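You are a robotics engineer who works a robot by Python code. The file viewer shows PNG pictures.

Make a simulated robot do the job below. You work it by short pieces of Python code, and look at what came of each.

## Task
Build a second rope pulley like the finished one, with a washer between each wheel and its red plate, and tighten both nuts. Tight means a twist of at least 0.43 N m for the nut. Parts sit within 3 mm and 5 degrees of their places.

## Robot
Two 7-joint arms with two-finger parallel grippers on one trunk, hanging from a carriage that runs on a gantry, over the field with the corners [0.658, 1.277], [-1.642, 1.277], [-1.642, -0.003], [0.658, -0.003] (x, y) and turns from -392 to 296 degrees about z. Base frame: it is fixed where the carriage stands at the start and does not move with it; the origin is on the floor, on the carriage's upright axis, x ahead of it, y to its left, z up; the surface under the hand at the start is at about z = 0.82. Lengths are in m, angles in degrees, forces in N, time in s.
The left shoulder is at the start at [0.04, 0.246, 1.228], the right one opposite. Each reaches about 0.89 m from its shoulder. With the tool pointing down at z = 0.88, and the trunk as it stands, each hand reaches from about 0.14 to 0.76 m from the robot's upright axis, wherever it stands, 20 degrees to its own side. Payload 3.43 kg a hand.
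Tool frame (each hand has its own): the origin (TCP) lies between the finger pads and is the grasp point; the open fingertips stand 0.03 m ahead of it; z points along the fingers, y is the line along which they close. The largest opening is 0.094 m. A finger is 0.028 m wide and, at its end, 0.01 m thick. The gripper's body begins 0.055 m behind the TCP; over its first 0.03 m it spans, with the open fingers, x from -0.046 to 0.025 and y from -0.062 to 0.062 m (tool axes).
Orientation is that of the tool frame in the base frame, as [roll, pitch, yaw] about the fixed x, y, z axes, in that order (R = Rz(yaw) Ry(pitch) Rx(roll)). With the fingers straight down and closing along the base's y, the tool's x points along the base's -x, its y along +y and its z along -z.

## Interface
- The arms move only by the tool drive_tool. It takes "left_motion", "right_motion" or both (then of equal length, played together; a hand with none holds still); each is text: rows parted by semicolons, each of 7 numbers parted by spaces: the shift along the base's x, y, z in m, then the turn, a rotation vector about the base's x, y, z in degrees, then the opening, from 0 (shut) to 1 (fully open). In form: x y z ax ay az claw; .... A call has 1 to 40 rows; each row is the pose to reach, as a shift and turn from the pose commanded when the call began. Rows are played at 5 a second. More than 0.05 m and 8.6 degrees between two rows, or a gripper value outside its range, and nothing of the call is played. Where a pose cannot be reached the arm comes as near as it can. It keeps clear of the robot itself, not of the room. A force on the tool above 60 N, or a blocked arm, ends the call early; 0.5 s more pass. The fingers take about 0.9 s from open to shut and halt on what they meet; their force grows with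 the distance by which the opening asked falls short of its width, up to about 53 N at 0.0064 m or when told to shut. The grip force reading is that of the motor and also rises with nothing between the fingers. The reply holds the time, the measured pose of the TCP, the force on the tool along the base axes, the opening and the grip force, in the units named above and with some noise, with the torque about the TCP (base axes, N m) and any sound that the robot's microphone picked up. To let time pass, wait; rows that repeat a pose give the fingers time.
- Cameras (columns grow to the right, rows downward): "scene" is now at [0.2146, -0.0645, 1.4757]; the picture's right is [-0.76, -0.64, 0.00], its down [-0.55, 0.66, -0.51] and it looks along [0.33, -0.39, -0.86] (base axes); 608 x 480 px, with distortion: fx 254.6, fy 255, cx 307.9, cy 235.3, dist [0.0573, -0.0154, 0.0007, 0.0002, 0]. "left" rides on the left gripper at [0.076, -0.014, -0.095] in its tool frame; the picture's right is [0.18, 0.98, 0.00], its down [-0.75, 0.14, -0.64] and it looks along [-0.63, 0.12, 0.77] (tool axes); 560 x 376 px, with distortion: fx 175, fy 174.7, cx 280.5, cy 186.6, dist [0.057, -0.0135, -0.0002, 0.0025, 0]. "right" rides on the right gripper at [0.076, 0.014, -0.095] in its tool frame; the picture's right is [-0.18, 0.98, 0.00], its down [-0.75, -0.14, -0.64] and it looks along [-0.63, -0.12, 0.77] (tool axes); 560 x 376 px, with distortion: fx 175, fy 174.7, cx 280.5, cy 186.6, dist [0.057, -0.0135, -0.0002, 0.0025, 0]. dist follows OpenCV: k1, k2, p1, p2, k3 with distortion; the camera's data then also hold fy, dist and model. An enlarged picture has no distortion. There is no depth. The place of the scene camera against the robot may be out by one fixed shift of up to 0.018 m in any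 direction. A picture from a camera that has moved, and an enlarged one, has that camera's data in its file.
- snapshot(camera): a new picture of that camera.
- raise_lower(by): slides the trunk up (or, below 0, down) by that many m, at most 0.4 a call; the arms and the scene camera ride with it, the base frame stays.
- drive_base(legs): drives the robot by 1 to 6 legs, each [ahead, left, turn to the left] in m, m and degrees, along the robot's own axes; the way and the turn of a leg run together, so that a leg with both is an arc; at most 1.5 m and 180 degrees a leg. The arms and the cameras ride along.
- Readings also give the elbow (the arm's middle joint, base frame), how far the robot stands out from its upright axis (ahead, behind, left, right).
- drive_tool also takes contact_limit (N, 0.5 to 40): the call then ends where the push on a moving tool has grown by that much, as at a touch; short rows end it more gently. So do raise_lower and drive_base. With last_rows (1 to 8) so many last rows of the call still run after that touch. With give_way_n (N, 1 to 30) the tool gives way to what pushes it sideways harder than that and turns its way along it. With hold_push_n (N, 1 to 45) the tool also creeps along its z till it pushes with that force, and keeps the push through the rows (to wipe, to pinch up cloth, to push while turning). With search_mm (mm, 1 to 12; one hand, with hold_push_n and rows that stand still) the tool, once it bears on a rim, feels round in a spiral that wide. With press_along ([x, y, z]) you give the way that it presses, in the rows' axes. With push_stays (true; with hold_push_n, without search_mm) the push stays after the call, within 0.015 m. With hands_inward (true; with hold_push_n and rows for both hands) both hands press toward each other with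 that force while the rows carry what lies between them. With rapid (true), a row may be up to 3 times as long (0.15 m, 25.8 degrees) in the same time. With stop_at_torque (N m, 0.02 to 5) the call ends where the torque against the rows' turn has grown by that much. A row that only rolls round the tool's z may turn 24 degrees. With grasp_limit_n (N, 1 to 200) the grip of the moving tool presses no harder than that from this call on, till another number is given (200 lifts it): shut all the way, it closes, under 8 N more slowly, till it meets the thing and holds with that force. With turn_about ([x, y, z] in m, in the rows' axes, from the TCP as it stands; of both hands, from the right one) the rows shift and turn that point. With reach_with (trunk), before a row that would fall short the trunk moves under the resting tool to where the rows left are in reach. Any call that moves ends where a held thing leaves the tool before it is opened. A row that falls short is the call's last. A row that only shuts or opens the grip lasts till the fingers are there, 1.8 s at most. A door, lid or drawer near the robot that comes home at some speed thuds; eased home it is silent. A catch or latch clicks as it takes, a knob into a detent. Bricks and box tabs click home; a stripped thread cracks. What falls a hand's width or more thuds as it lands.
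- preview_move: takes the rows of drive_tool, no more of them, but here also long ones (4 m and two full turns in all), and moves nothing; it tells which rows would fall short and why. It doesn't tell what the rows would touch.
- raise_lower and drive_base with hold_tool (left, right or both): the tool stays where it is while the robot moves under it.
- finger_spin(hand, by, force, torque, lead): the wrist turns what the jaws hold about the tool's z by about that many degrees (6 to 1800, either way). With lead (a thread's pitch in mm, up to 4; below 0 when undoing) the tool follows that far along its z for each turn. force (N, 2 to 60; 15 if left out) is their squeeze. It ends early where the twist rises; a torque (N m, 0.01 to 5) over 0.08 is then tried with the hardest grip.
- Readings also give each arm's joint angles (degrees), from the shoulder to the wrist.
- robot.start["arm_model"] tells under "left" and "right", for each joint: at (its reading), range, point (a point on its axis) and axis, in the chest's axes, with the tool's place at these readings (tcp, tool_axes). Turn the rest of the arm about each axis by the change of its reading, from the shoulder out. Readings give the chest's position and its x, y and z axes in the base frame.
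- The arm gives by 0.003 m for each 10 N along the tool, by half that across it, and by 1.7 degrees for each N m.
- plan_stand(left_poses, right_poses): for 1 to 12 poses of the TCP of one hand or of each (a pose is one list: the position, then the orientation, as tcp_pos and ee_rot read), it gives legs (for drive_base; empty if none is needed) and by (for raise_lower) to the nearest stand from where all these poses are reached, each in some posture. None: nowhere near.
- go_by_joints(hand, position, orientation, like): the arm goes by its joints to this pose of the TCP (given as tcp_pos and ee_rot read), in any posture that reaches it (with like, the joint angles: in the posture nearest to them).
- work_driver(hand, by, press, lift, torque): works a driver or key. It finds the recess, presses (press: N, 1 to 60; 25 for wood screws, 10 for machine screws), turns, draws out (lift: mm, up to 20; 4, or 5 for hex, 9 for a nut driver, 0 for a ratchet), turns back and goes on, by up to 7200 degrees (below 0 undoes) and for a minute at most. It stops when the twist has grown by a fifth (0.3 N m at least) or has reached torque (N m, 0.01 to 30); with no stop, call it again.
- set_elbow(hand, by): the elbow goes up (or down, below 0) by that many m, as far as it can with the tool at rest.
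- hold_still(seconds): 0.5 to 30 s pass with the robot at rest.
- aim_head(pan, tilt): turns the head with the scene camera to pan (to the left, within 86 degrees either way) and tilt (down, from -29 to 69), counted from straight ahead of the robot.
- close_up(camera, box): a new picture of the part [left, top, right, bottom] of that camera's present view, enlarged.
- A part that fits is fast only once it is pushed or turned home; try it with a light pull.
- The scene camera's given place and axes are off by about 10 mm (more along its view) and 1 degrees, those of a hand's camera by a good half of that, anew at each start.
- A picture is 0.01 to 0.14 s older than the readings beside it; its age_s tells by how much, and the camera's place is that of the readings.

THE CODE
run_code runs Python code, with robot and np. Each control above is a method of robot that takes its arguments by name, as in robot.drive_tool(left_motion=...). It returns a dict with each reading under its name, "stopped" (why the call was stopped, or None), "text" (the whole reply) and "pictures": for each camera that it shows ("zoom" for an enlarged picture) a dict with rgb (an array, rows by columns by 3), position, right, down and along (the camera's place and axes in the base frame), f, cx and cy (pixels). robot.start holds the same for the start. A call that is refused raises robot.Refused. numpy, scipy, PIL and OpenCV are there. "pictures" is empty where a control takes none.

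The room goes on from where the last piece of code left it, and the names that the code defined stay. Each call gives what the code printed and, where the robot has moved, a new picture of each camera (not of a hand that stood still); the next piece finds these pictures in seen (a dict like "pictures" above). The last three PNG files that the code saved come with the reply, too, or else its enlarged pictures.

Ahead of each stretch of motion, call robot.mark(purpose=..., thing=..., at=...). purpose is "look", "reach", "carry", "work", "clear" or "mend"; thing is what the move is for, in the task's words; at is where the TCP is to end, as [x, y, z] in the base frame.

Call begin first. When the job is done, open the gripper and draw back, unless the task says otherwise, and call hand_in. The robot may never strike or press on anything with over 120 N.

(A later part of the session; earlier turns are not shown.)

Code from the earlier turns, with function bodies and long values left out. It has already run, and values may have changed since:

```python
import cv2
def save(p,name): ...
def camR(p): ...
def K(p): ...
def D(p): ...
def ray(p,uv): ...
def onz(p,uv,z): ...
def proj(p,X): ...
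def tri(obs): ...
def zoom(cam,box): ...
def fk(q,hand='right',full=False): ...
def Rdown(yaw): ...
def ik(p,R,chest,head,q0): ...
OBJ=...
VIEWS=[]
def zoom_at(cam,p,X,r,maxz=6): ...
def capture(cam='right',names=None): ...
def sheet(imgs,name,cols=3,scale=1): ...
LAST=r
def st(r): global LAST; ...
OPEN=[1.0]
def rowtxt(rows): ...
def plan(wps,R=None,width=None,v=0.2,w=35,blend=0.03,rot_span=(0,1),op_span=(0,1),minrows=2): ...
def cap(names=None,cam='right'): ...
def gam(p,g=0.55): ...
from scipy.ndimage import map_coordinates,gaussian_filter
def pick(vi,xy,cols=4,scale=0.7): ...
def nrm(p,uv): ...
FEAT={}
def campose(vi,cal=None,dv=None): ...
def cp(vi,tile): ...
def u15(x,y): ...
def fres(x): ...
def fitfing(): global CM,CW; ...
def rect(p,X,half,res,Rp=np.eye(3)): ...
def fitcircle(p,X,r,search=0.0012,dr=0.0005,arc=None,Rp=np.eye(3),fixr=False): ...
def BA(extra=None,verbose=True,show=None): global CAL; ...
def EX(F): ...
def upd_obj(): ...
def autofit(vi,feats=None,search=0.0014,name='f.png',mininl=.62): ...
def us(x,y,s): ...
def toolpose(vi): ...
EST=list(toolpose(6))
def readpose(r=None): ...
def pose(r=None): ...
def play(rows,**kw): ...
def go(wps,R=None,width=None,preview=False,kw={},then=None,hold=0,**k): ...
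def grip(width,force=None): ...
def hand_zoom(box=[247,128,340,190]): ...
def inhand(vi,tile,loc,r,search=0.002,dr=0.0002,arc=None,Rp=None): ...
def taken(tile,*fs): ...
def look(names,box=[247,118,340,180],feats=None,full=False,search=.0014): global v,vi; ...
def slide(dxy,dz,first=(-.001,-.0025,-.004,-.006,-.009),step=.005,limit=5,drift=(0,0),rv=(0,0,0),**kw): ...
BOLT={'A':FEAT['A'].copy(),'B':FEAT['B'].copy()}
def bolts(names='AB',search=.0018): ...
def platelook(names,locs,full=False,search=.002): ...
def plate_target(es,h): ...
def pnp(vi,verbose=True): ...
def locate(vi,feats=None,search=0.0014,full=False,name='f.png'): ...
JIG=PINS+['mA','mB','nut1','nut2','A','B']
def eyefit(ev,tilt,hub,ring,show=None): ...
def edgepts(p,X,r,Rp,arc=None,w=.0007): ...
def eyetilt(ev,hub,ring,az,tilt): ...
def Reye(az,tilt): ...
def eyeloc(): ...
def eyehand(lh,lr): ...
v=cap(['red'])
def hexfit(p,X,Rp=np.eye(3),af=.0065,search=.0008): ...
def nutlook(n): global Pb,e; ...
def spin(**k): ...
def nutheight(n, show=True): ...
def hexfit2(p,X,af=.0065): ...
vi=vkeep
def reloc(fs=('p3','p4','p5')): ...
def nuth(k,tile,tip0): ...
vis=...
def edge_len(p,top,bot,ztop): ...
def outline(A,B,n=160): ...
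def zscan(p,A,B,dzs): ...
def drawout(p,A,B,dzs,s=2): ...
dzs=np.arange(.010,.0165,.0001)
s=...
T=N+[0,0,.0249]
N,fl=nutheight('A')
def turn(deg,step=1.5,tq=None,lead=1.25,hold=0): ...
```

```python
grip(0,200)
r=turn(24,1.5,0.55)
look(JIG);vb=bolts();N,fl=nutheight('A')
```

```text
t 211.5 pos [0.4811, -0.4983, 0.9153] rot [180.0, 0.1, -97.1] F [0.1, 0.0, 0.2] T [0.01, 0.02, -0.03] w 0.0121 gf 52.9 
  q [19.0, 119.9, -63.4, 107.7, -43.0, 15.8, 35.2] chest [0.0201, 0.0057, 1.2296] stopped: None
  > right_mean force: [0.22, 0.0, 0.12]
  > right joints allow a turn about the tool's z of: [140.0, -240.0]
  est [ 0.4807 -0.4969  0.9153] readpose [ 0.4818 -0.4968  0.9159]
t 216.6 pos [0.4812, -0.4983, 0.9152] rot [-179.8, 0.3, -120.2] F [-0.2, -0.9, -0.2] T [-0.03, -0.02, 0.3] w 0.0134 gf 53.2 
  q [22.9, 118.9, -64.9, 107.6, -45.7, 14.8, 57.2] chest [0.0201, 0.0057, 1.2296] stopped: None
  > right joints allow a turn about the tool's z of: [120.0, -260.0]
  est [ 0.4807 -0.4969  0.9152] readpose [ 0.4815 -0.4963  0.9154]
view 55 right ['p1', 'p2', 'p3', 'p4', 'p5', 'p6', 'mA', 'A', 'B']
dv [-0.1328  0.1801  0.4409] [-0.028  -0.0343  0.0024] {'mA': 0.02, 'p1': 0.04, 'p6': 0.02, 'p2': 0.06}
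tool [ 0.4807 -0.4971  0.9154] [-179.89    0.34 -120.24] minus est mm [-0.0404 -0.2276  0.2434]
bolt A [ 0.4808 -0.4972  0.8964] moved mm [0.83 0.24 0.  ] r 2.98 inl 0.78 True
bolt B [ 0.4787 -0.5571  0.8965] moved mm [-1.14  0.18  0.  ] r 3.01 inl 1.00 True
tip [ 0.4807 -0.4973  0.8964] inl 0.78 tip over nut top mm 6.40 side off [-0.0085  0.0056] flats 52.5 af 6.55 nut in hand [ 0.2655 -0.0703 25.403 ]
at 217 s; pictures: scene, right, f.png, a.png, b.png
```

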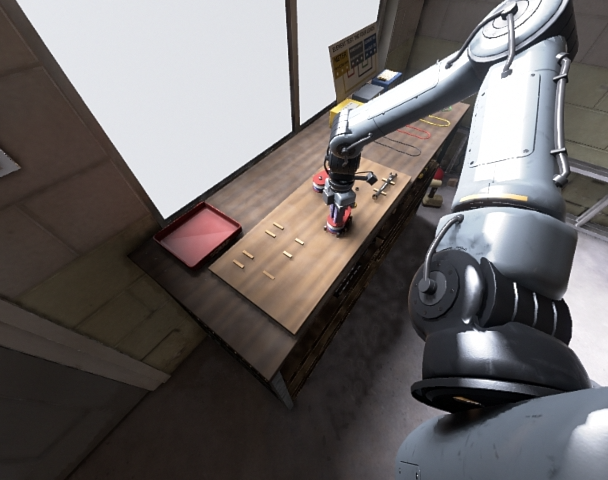

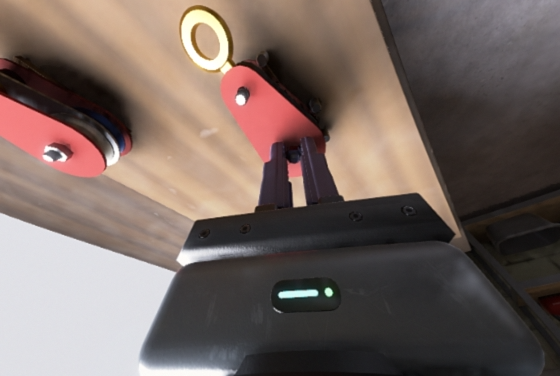

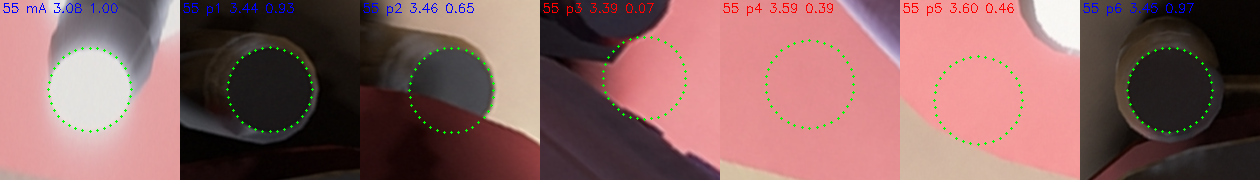

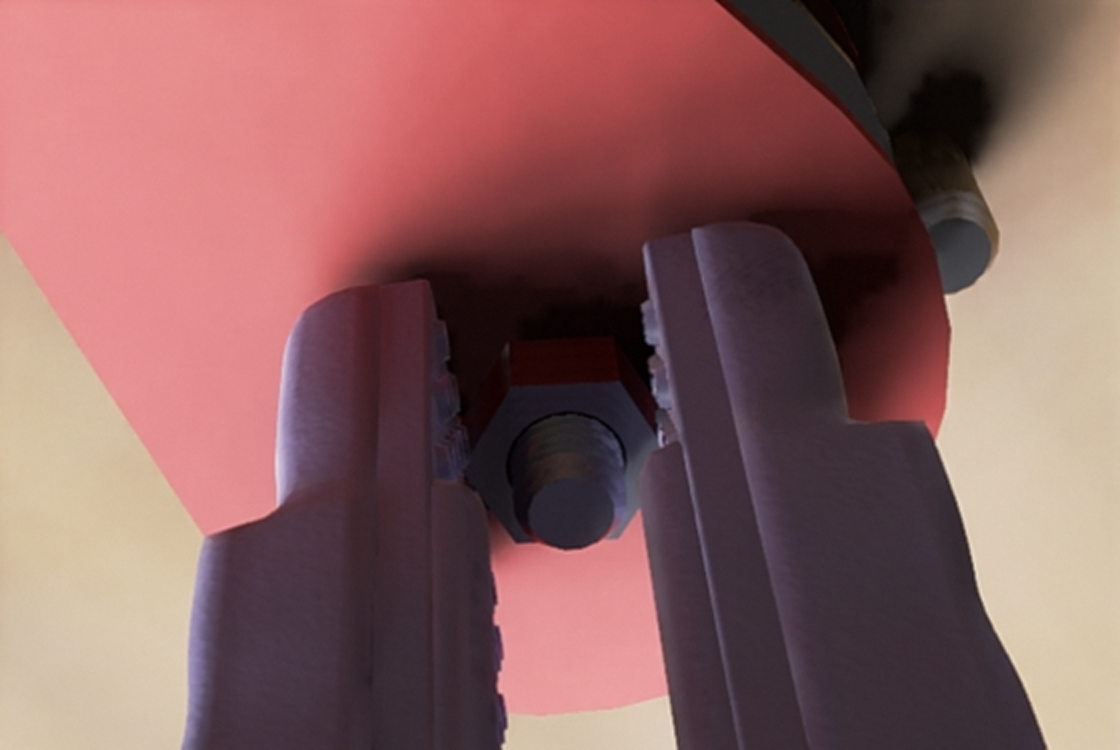

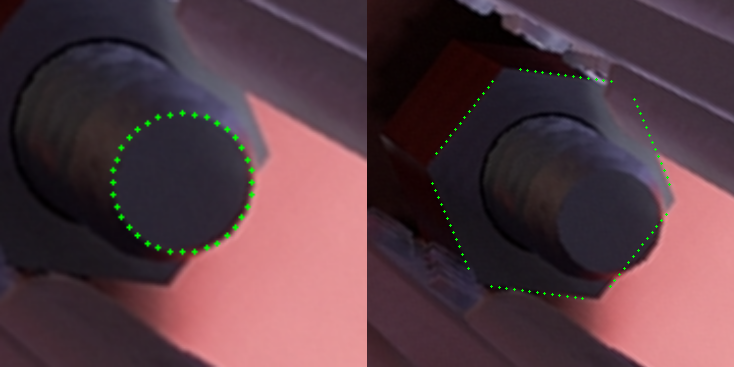

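```python
FLA=fl;NA=N.copy()
p0=EST[0].copy()
robot.mark(purpose='clear',thing='first nut',at=list(p0+[0,0,.03]))
grip(0.022)
T=np.r_[FEAT['nut2'][:2],FEAT['nut2'][2]+.0248]
robot.mark(purpose='reach',thing='second nut',at=list(T))
go([p0+[0,0,.036],np.r_[T[:2],0.945],T+[0,0,.012]],Rdown(239),v=0.16,blend=.018,hold=1)
OBJ['wrench']=([0.44,-0.77,0.85],.1);OBJ['wring']=([0.44,-0.695,0.85],.02);OBJ['wjaw']=([0.44,-0.845,0.85],.025)
WR=['wrench','wring','wjaw']
look(JIG+WR,[247,118,340,180]);a,b=toolpose(vi);print(b.T@(FEAT['nut2']-a)*1000);VI_W1=vi
sheet([v['z'][k] for k in WR if k in v['z']],'b.png',2,1.4)
```

```text
t 217.3 pos [0.4812, -0.4984, 0.9152] rot [-179.9, 0.1, -120.6] F [0.2, -0.6, -0.5] T [-0.01, 0.0, -0.02] w 0.0224 gf 0.0 
  q [23.0, 118.9, -64.9, 107.5, -45.8, 14.8, 57.7] chest [0.0201, 0.0057, 1.2296] stopped: None
  > right_mean force: [0.06, -0.08, -0.29]
  > right joints allow a turn about the tool's z of: [120.0, -260.0]
  est [ 0.4807 -0.4971  0.9154] readpose [ 0.4818 -0.4967  0.9157]
t 220.3 pos [0.5155, -0.7048, 0.8793] rot [179.8, -0.2, -121.6] F [-0.3, -0.4, 0.3] T [-0.02, -0.01, 0.02] w 0.0224 gf 0.3 
  q [0.2, 100.2, -56.4, 52.7, -45.6, 39.5, 30.6] chest [0.0201, 0.0057, 1.2296] stopped: None
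  > right joints allow a turn about the tool's z of: [160.0, -270.0]
  est [ 0.5159 -0.7044  0.8809] readpose [ 0.5158 -0.7035  0.8802]
view 56 right ['p1', 'p2', 'p3', 'p4', 'p5', 'p6', 'mA', 'mB', 'nut2', 'A', 'B', 'wring']
dv [ 0.434  -0.3488 -0.0218] [-0.0081 -0.0097 -0.0071] {'nut2': 0.01}
tool [ 0.5151 -0.7037  0.88  ] [ 179.79   -0.11 -121.65] minus est mm [-0.8516  0.6807 -0.8995]
[ 0.0658 -1.2108 35.8965]
at 220 s; pictures: scene, right, f.png, a.png, b.png
```

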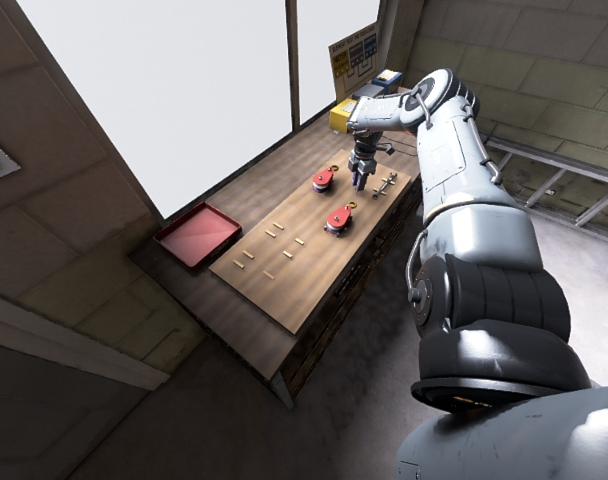

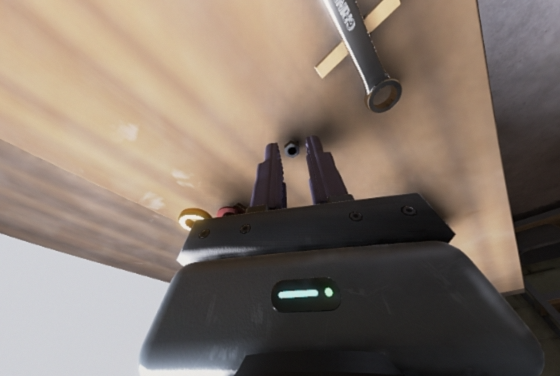

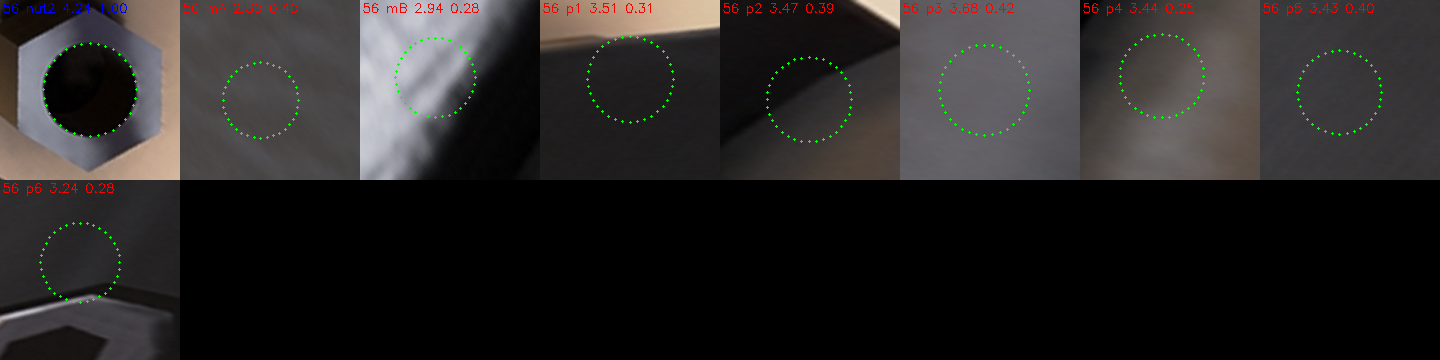

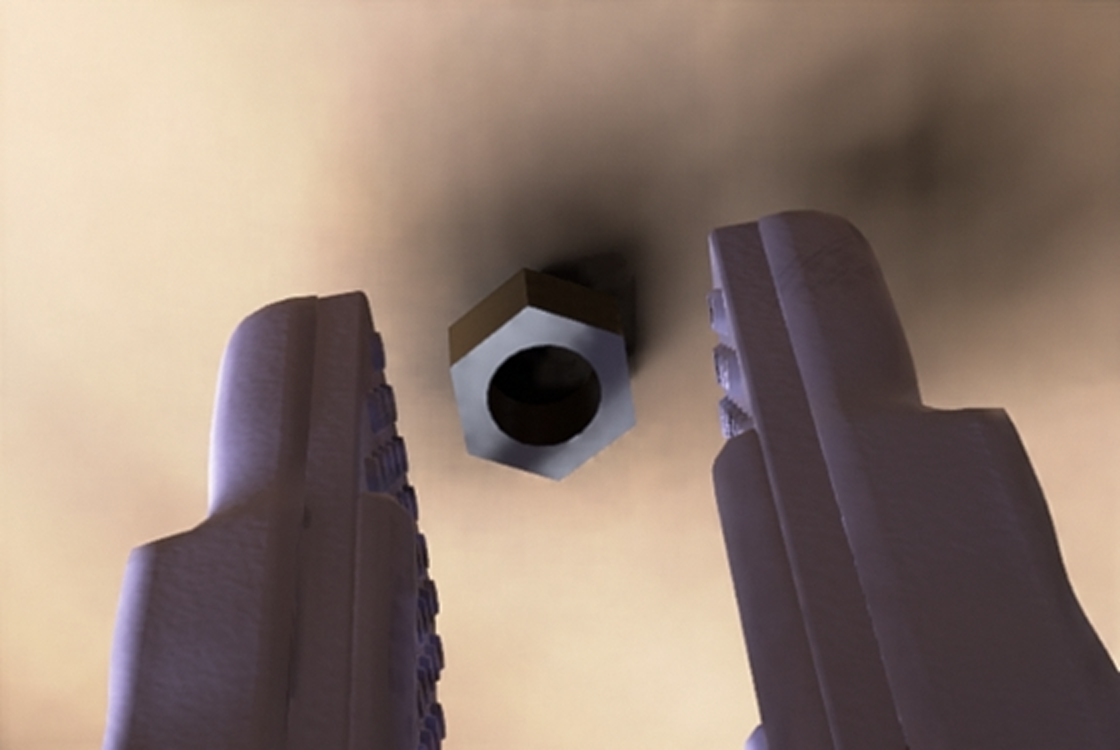

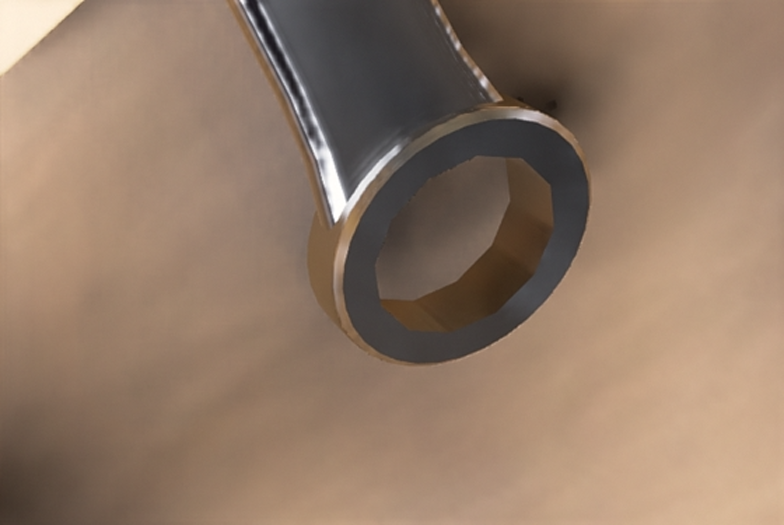

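```python
go([T+[-.0002,.0002,0]],Rdown(239.2),v=0.025,kw=dict(contact_limit=4))
look(['nut2','wring'],[247,118,340,180]);a,b=toolpose(vi);H=b.T@(FEAT['nut2']-a);print(H*1000);VI_W2=vi
grip(0,40)
taken('nut2','nut2')
assert .0105<LAST['right_gripper_width']<.0135
RW=Rdown(239.2)
T=BOLT['B']+[0,0,.003]-RW@(H+[0,0,.0065])
robot.mark(purpose='carry',thing='second nut',at=list(T-[0,0,.011]))
p0=EST[0]
go([p0+[0,0,.08],T+[0,0,.02],T],RW,v=0.1,hold=1,blend=.02)
if not LAST['stopped']:
    look(JIG+WR);vb=bolts('A')
    e=inhand(vi,'hand',H,.0043);a,b=toolpose(vi);Pb=a+b@(e['loc']+[0,0,.0065]);print((Pb-BOLT['B'])*1000);sheet(vb+[e['vis']],'b.png',4)
```

```text
t 221.3 pos [0.5159, -0.7051, 0.8689] rot [179.9, -0.4, -120.8] F [0.1, 0.4, 0.9] T [-0.01, -0.01, 0.0] w 0.0224 gf 0.0 
  q [-2.0, 98.4, -53.8, 50.9, -45.8, 38.7, 29.0] chest [0.02, 0.0057, 1.2296] stopped: None
  > right joints allow a turn about the tool's z of: [160.0, -270.0]
  est [ 0.5157 -0.7042  0.8689] readpose [ 0.5169 -0.7043  0.8694]
view 57 right ['nut2', 'wring']
dv [-0.9794  0.6865  0.0253] [0.0147 0.0204 0.0153] {'nut2': 0.01}
tool [ 0.5164 -0.7051  0.8693] [-179.97   -0.2  -120.94] minus est mm [ 0.6673 -0.9824  0.3894]
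[-0.5181  0.8158 25.1874]
t 222.5 pos [0.516, -0.7051, 0.8689] rot [-180.0, -0.4, -120.8] F [-0.5, 1.1, -0.2] T [0.01, 0.01, 0.01] w 0.012 gf 37.9 
  q [-1.9, 98.4, -53.8, 50.9, -45.8, 38.7, 29.0] chest [0.0201, 0.0057, 1.2296] stopped: None
  > right_mean force: [0.06, 0.14, 0.01]
  > right joints allow a turn about the tool's z of: [160.0, -270.0]
  est [ 0.5164 -0.7051  0.8693] readpose [ 0.5174 -0.7042  0.8695]
t 226.3 pos [0.4781, -0.5582, 0.9301] rot [-180.0, -0.4, -120.8] F [0.3, 0.7, 0.4] T [-0.01, 0.02, 0.02] w 0.012 gf 38.2 
  q [23.1, 120.4, -68.3, 99.0, -45.3, 21.3, 50.1] chest [0.02, 0.0046, 1.2287] stopped: None
  > right joints allow a turn about the tool's z of: [130.0, -270.0]
  est [ 0.4791 -0.558   0.9312] readpose [ 0.4792 -0.5579  0.931 ]
view 58 right ['p1', 'p2', 'p3', 'p4', 'p5', 'p6', 'mA', 'mB', 'A', 'B']
dv [-0.0958  0.2985 -0.5628] [-0.0059  0.0126 -0.0308] {'mA': 0.03, 'mB': 0.03, 'p1': 0.02, 'p6': 0.03}
tool [ 0.4795 -0.5574  0.9308] [-179.92   -0.39 -120.99] minus est mm [ 0.42    0.6217 -0.3491]
bolt A [ 0.4793 -0.4957  0.8964] moved mm [-0.65  1.74  0.  ] r 3.08 inl 0.40 False
in hand mm [-0.48 -0.1  25.19] r 4.36 inl 0.82 world [ 0.4798 -0.5572  0.9057]
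[ 1.1136 -0.0868  2.6469]
at 226 s; pictures: scene, right, f.png, a.png, b.png
```

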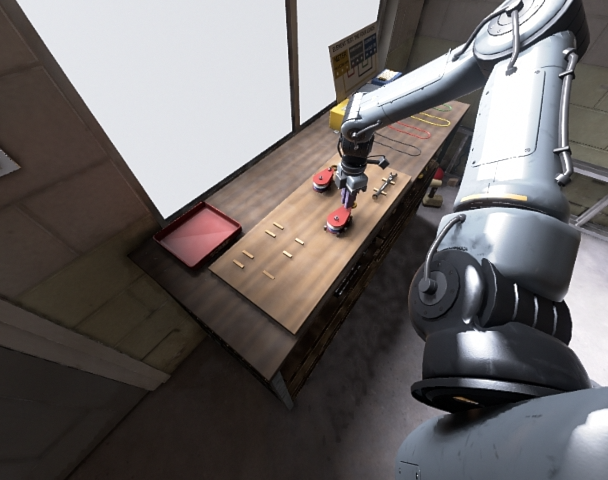

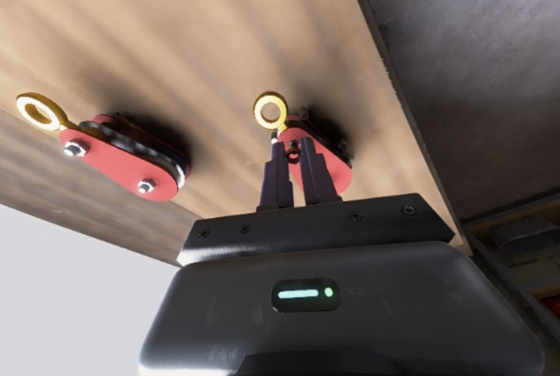

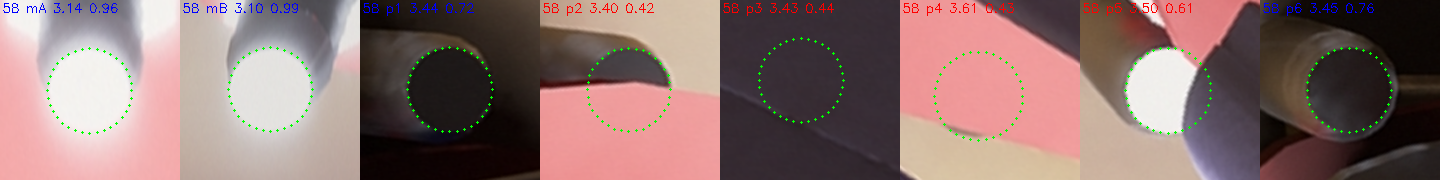

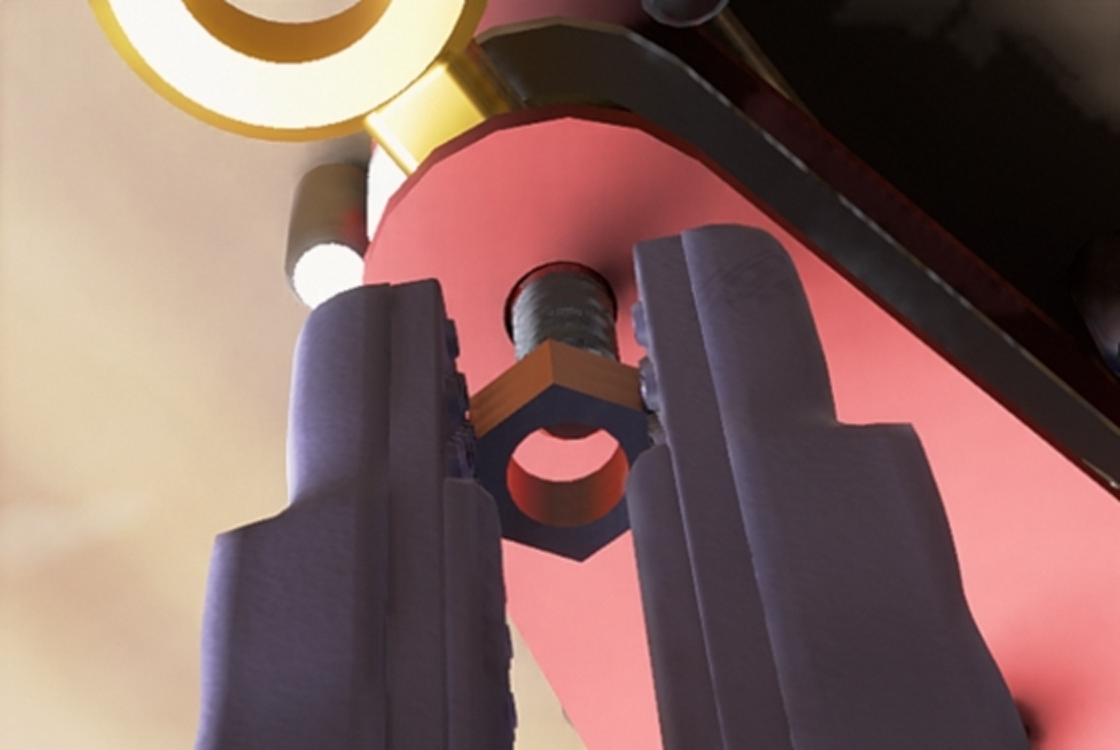

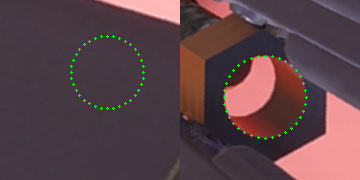

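```python
def fullp():
    p=dict(v['full']);p['position'],R=campose(vi);p['right'],p['down'],p['along']=R.T;return p
def eyecheck():
    X=BOLT['B']+[0,-.035,0];X[2]=.8753
    v['z']['ring']=zoom_at('right',fullp(),X,.02);p=cp(vi,'ring');e=fitcircle(p,X,.00895,.004,.0002)
    d=e['C']-BOLT['B'];ab=BOLT['B']-BOLT['A']
    print('ring',e['C'],'r %.2f inl %.2f'%(e['r']*1000,e['inl']),'dist %.2f'%(np.linalg.norm(d[:2])*1000),'eye dir %.1f'%np.degrees(np.arctan2(d[1],d[0])),'AB dir %.1f'%np.degrees(np.arctan2(ab[1],ab[0])))
eyecheck()
H=e['loc']
play([[-.0009,.0001,z,0,0,0,0] for z in (-.0005,-.0015,-.003,-.0045,-.006,-.0075,-.009,-.010,-.0108,-.0116,-.0124,-.0132,-.014)],contact_limit=3)
look(JIG);vb=bolts('B');N,fl=nutheight('B')
```

```text
ring [ 0.4771 -0.5913  0.8753] r 8.94 inl 1.00 dist 34.23 eye dir -92.6 AB dir -92.0
t 229.5 pos [0.4785, -0.5581, 0.9186] rot [179.9, -0.4, -120.8] F [-0.4, 1.0, 0.2] T [0.0, -0.01, 0.02] w 0.012 gf 37.6 
  q [23.1, 119.1, -69.3, 98.6, -44.3, 20.3, 50.2] chest [0.02, 0.0046, 1.2286] stopped: stopped in row 13 (right hand): the force on the tool changed by as much as was asked; the commanded pose now lies on the row's line, as far along as the tool got
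  > right joints allow a turn about the tool's z of: [130.0, -270.0]
  > stopped in row 13 (right hand): the force on the tool changed by as much as was asked; the commanded pose now lies on the row's line, as far along as the tool got
  est [ 0.4791 -0.5576  0.919 ] readpose [ 0.4791 -0.5576  0.919 ]
view 59 right ['p1', 'p2', 'p3', 'p4', 'p5', 'p6', 'mA', 'mB', 'A', 'B']
dv [-0.5859  0.289  -0.1525] [ 0.0068  0.0254 -0.0299] {'mA': 0.04, 'mB': 0.04, 'p1': 0.02, 'p6': 0.04}
tool [ 0.4787 -0.5574  0.919 ] [-179.94   -0.31 -120.95] minus est mm [-0.3501  0.1364 -0.025 ]
bolt B [ 0.4789 -0.5574  0.8965] moved mm [-0.95 -0.07  0.  ] r 2.95 inl 0.82 True
tip [ 0.4789 -0.5575  0.8965] inl 0.82 tip over nut top mm 2.30 side off [ 0.0034 -0.0023] flats 29.4 af 6.48 nut in hand [-0.1704 -0.1073 24.7391]
at 229 s; pictures: scene, right, f.png, a.png, b.png
```

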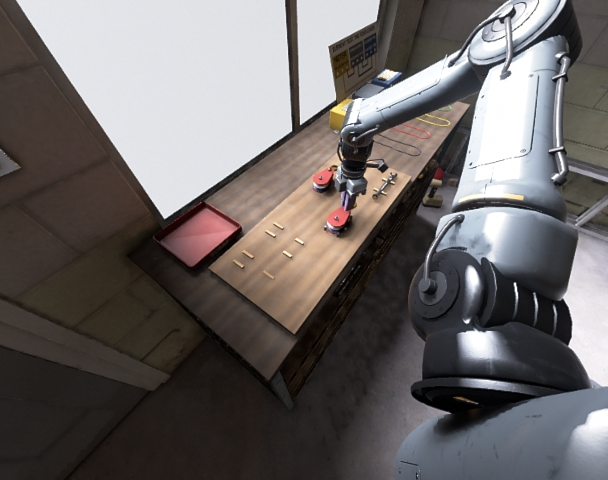

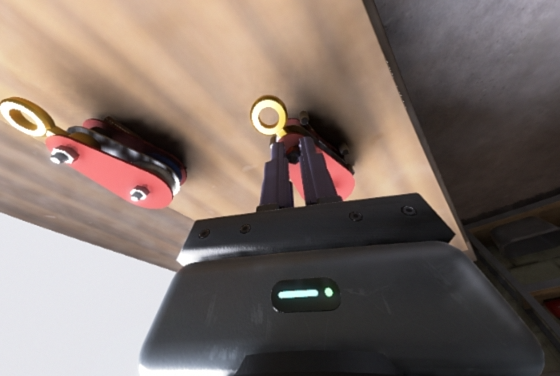

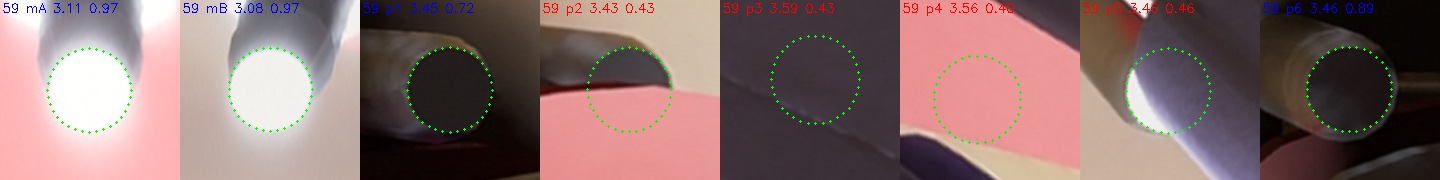

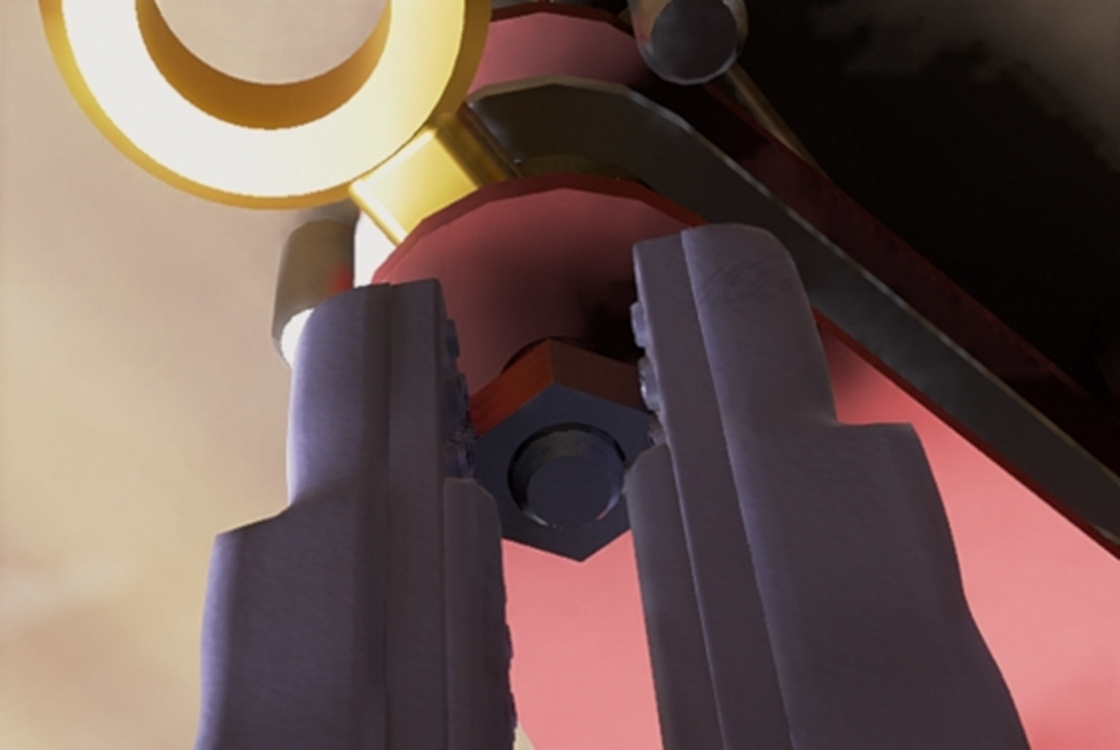

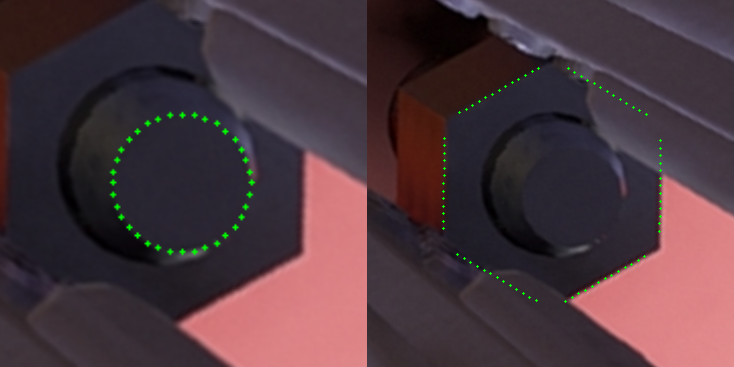

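```python
robot.mark(purpose='work',thing='second nut',at=[EST[0][0],EST[0][1],0.915])
r=spin(by=1440,lead=0.9,force=20)
look(JIG+WR);vb=bolts('B');N,fl=nutheight('B');eyecheck()
```

```text
t 287.3 pos [0.4776, -0.5578, 0.9146] rot [-179.2, -0.2, -122.6] F [0.6, 0.3, 0.3] T [0.0, 0.01, 0.03] w 0.0206 gf 0.1 
  q [23.9, 119.0, -70.2, 99.2, -43.5, 19.1, 52.2] chest [0.02, 0.0046, 1.2287] stopped: None
  > right_mean force: [0.24, 0.26, 0.04]
  > fingers rolled: 1440.0
  > strokes: 10
  readpose [ 0.4788 -0.5568  0.9153]
view 60 right ['p1', 'p2', 'p3', 'p4', 'p5', 'p6', 'mA', 'mB', 'A', 'B']
dv [-0.5415  0.0357 -0.2231] [-0.035   0.0023  0.0031] {'mA': 0.04, 'mB': 0.04, 'p1': 0.02, 'p6': 0.02}
tool [ 0.4783 -0.5565  0.9151] [-179.19   -0.18 -122.72] minus est mm [-0.5217  0.3087 -0.1838]
bolt B [ 0.4786 -0.5568  0.8965] moved mm [-1.21  0.51  0.  ] r 2.98 inl 0.85 True
tip [ 0.4786 -0.5569  0.8965] inl 0.93 tip over nut top mm 7.16 side off [-0.0013  0.001 ] flats 28.6 af 6.53 nut in hand [ 0.0917 -0.1008 25.8033]
ring [ 0.4772 -0.591   0.8753] r 8.95 inl 1.00 dist 34.26 eye dir -92.4 AB dir -92.1
at 287 s; pictures: scene, right, f.png, a.png, b.png
```

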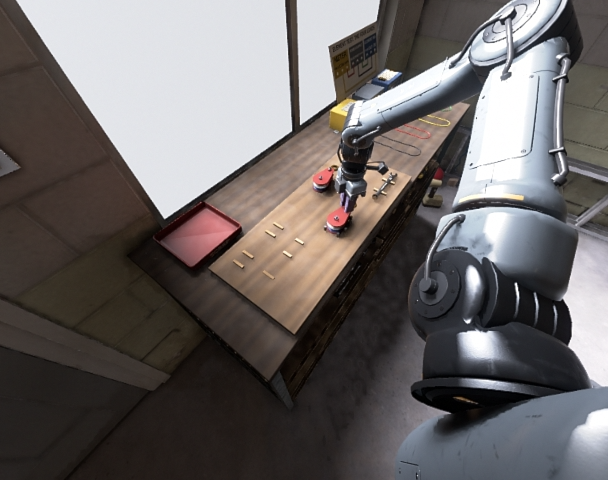

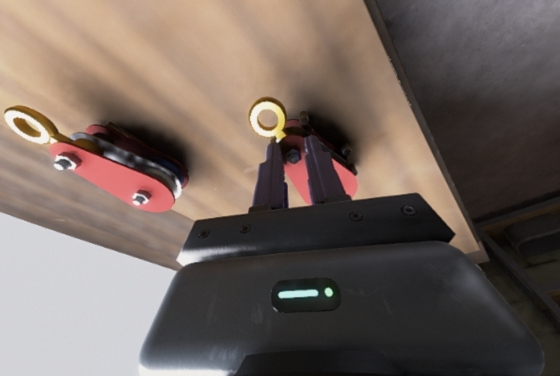

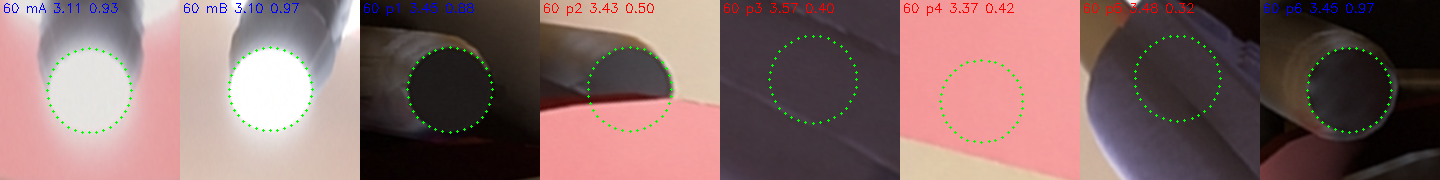

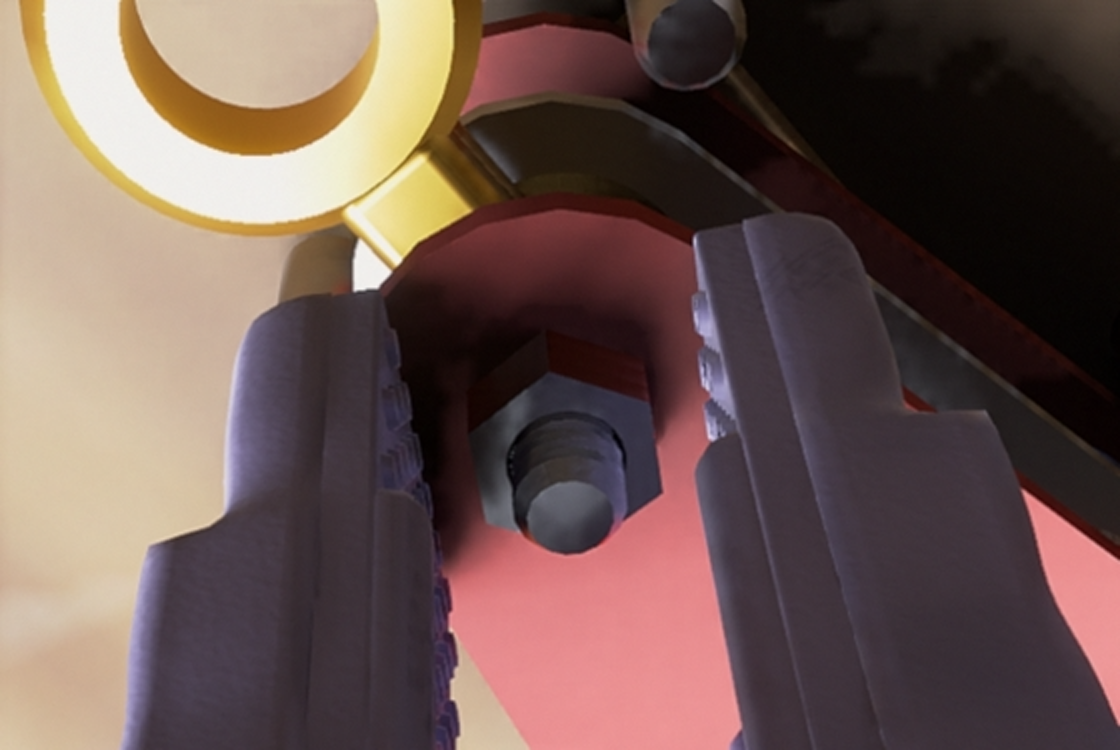

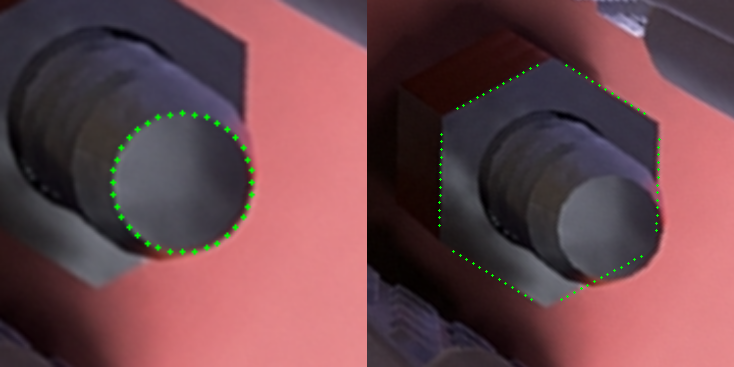

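```python
r=spin(by=360,lead=1.25,force=20)
look(JIG+WR);vb=bolts('B');N,fl=nutheight('B');eyecheck()
```

```text
t 305.6 pos [0.4779, -0.5582, 0.9141] rot [-179.9, -0.9, -104.6] F [-0.7, -0.1, -0.4] T [-0.02, 0.02, 0.0] w 0.021 gf 0.0 
  q [19.8, 119.3, -68.4, 99.1, -41.7, 20.0, 35.4] chest [0.02, 0.0046, 1.2287] stopped: it turns too hard, or the strokes slip, at about 0.33 N m
  > right_mean force: [0.1, -0.14, 0.21]
  > fingers rolled: 42.0
  > strokes: 4
  > stopped: it turns too hard, or the strokes slip, at about 0.33 N m
  readpose [ 0.4789 -0.557   0.9145]
view 61 right ['p1', 'p2', 'p3', 'p4', 'p5', 'p6', 'mA', 'A', 'B']
dv [-1.0776 -0.1849 -0.1034] [-0.0062  0.0292  0.0119] {'p6': 0.01}
tool [ 0.4786 -0.5573  0.9159] [-179.83   -0.92 -104.59] minus est mm [-0.3429 -0.3118  1.4503]
bolt B [ 0.479  -0.5567  0.8965] moved mm [-0.83  0.59  0.  ] r 2.98 inl 0.93 True
tip [ 0.479  -0.5568  0.8965] inl 0.9 tip over nut top mm 7.31 side off [ 0.0196 -0.0062] flats 52.7 af 6.58 nut in hand [-1.0396 -0.161  26.7281]
ring [ 0.4771 -0.5913  0.8753] r 9.05 inl 0.97 dist 34.64 eye dir -93.1 AB dir -91.7
at 306 s; pictures: scene, right, f.png, a.png, b.png
```

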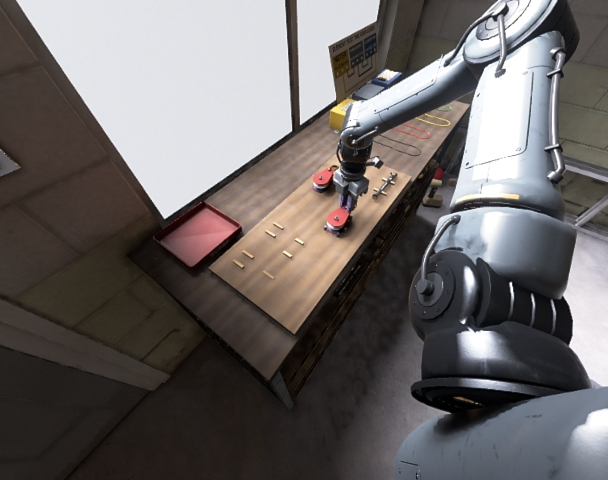

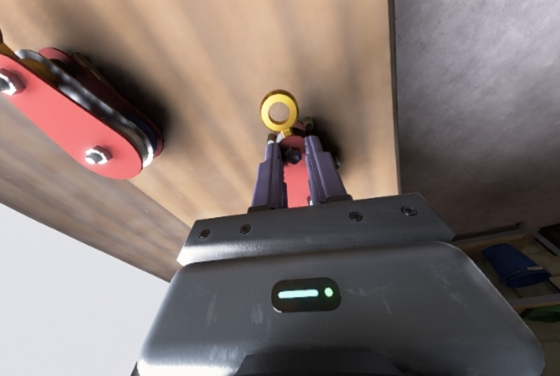

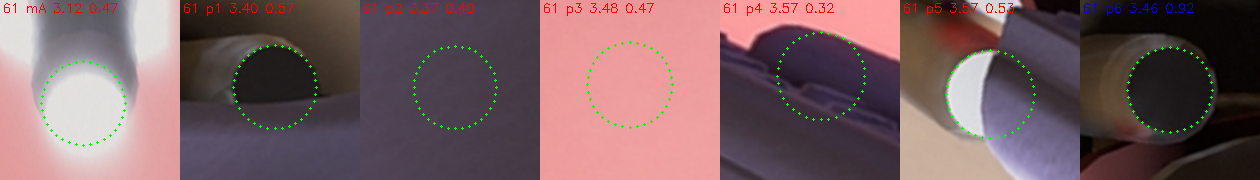

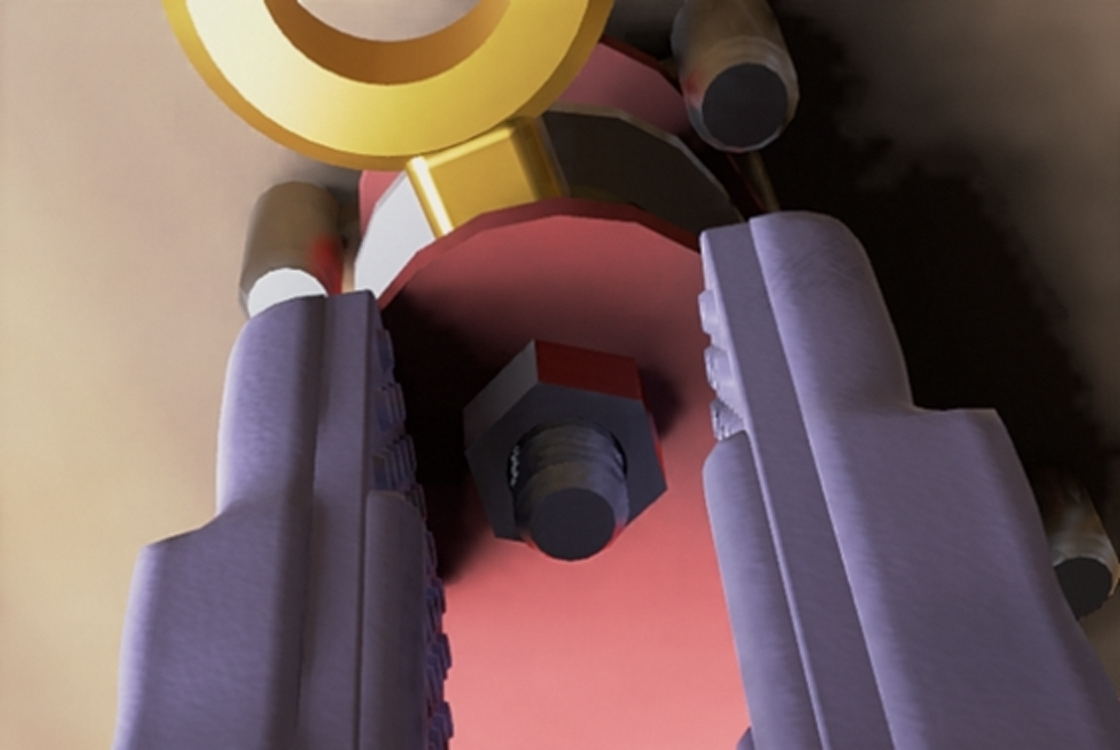

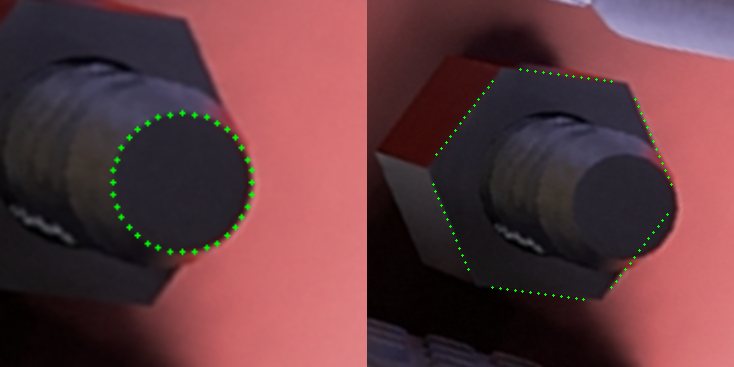

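```python
FLB=fl;NB=N.copy()
ob=[];vis=[]
for k,t in ((0,'wrench'),(VI_W1,'wring'),(VI_W2,'wring')):
    p=cp(k,t);e=fitcircle(p,[0.44,-0.695,0.852],.0072,.006,.0006);print(k,e['C'],e['r'],e['inl']);ob.append((p,proj(p,e['C'])[0]));vis.append(e['vis'])
RING,rs=tri(ob);print(RING,rs)
def fp(k):
    p=dict(VIEWS[k]['full']);p['position'],R=campose(k);p['right'],p['down'],p['along']=R.T;return p
def rect2(p,X,hx,hy,res):
    gx=np.arange(-hx,hx,res);gy=np.arange(-hy,hy,res);P=np.array(X)+np.stack([*np.meshgrid(gx,gy,indexing='ij'),np.zeros((len(gx),len(gy)))],-1)
    uv=proj(p,P.reshape(-1,3)).reshape(len(gx),len(gy),2).astype(np.float32);return cv2.remap(p['rgb'],uv[...,0],uv[...,1],cv2.INTER_CUBIC)
C=[0.44,-0.77,RING[2]-.001]
sheet([rect2(p,C,.03,.11,.0002) for p in (cp(0,'wrench'),fp(18),fp(20))],'a.png',1)
sheet([rect(cp(VI_W1,'wring'),RING,.014,.00005)],'b.png',1)
```

```text
0 [ 0.4403 -0.6966  0.852 ] 0.007199071744197719 0.9166666666666666
56 [ 0.4418 -0.7011  0.852 ] 0.007019629943105376 0.3888888888888889
57 [ 0.44   -0.6961  0.852 ] 0.007380905502734054 0.5416666666666666
[ 0.4407 -0.6979  0.8508] [np.float64(0.3), np.float64(2.4), np.float64(2.3)]
at 306 s; pictures: a.png, b.png
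```

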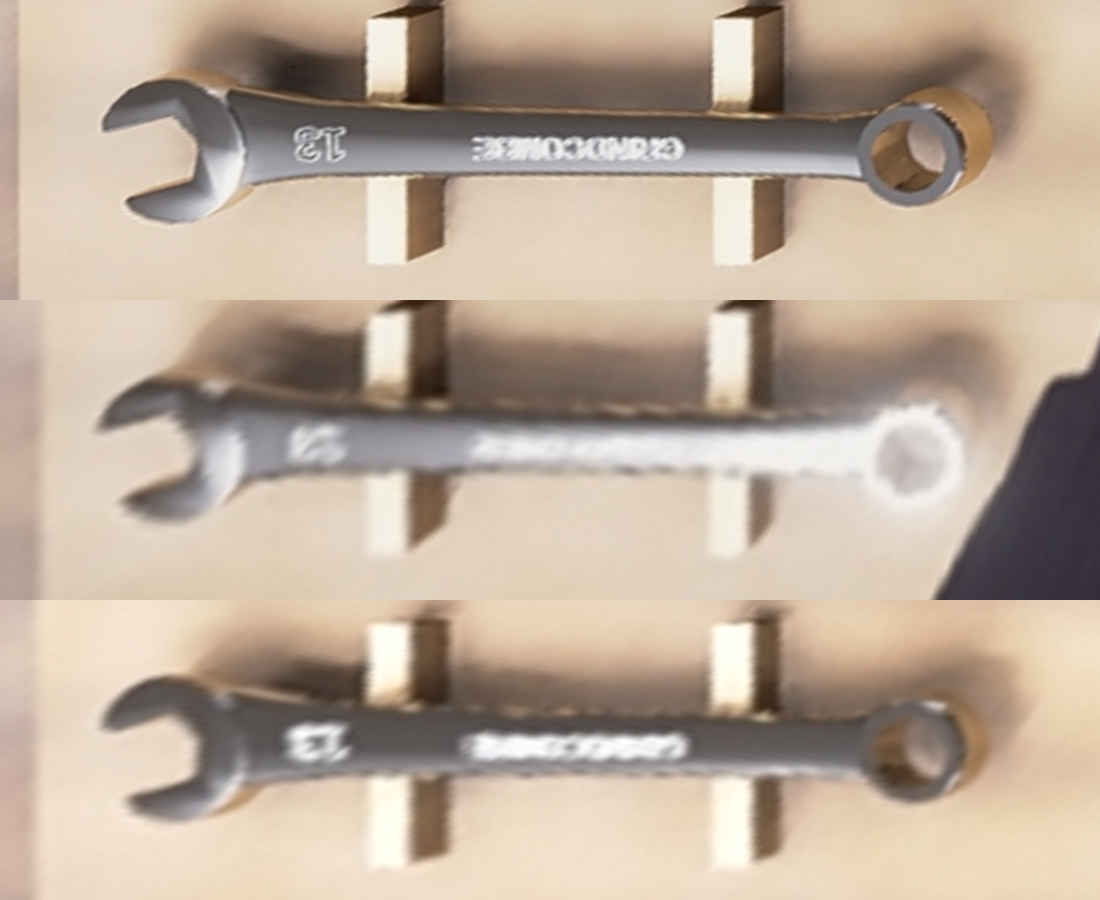

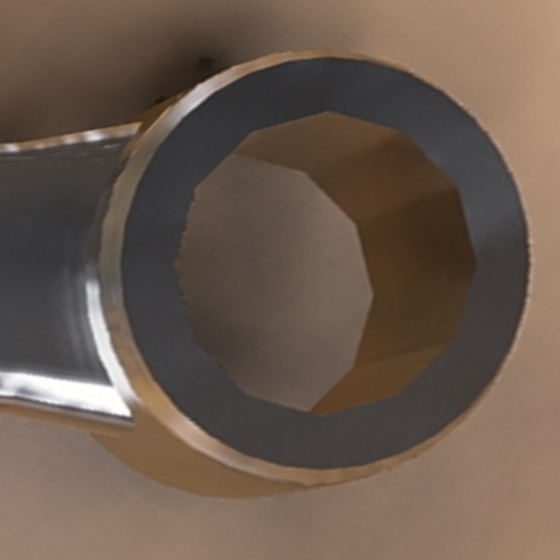

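```python
p0=EST[0].copy()
robot.mark(purpose='reach',thing='spanner',at=[0.440,-0.779,0.872])
T=np.array([0.4400,-0.779,0.905])
args=([p0+[0,0,.036],np.r_[T[:2],0.945],T],Rdown(270),0.028);kk=dict(v=0.16,blend=.018,hold=1,rot_span=(.2,.8),op_span=(.2,.6))
go([p0+[0,0,.036],np.r_[T[:2],0.945],T-[0,0,.034]],Rdown(270),preview=True)
```

```text
11 every row is in reach
at 306 s; pictures: scene
```

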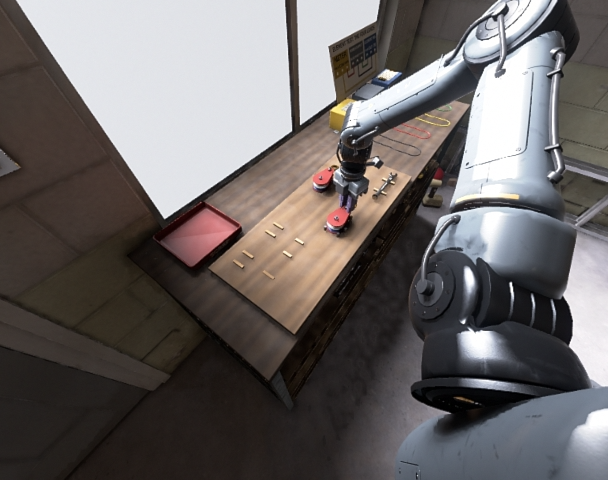

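```python
go(*args,**kk)
OBJ['wjaw']=([0.44,-0.845,0.85],.018)
look(WR,[180,15,420,176]);VI_W3=vi
C=[0.44,-0.77,0.850]
sheet([rect2(p,C,.03,.11,.0002) for p in (cp(0,'wrench'),cp(vi,'hand'),cp(vi,'wrench'))],'b.png',1)
z=zoom_at('scene',robot.snapshot(camera='scene')['pictures']['scene'],[0.46,-0.53,0.87],.03)
sheet([rect(cp(vi,'wjaw'),[0.44,-0.847,0.851],.02,.00008),z],'c.png',2,1.4)
```

```text
t 308.4 pos [0.4393, -0.7779, 0.9027] rot [180.0, 0.1, -89.8] F [0.6, 0.1, 0.3] T [-0.01, 0.0, 0.01] w 0.0263 gf 0.2 
  q [13.7, 103.4, -87.6, 49.3, -26.2, 51.4, 4.3] chest [0.02, 0.0047, 1.2287] stopped: None
  > right joints allow a turn about the tool's z of: [200.0, -250.0]
  est [ 0.44  -0.779  0.905] readpose [ 0.4405 -0.7775  0.903 ]
view 62 right ['wrench', 'wring', 'wjaw']
tool [ 0.4399 -0.7782  0.9037] [-179.97    0.02  -89.85] minus est mm [-0.0565  0.7622 -1.2732]
at 308 s; pictures: scene, right, a.png, b.png, c.png
```

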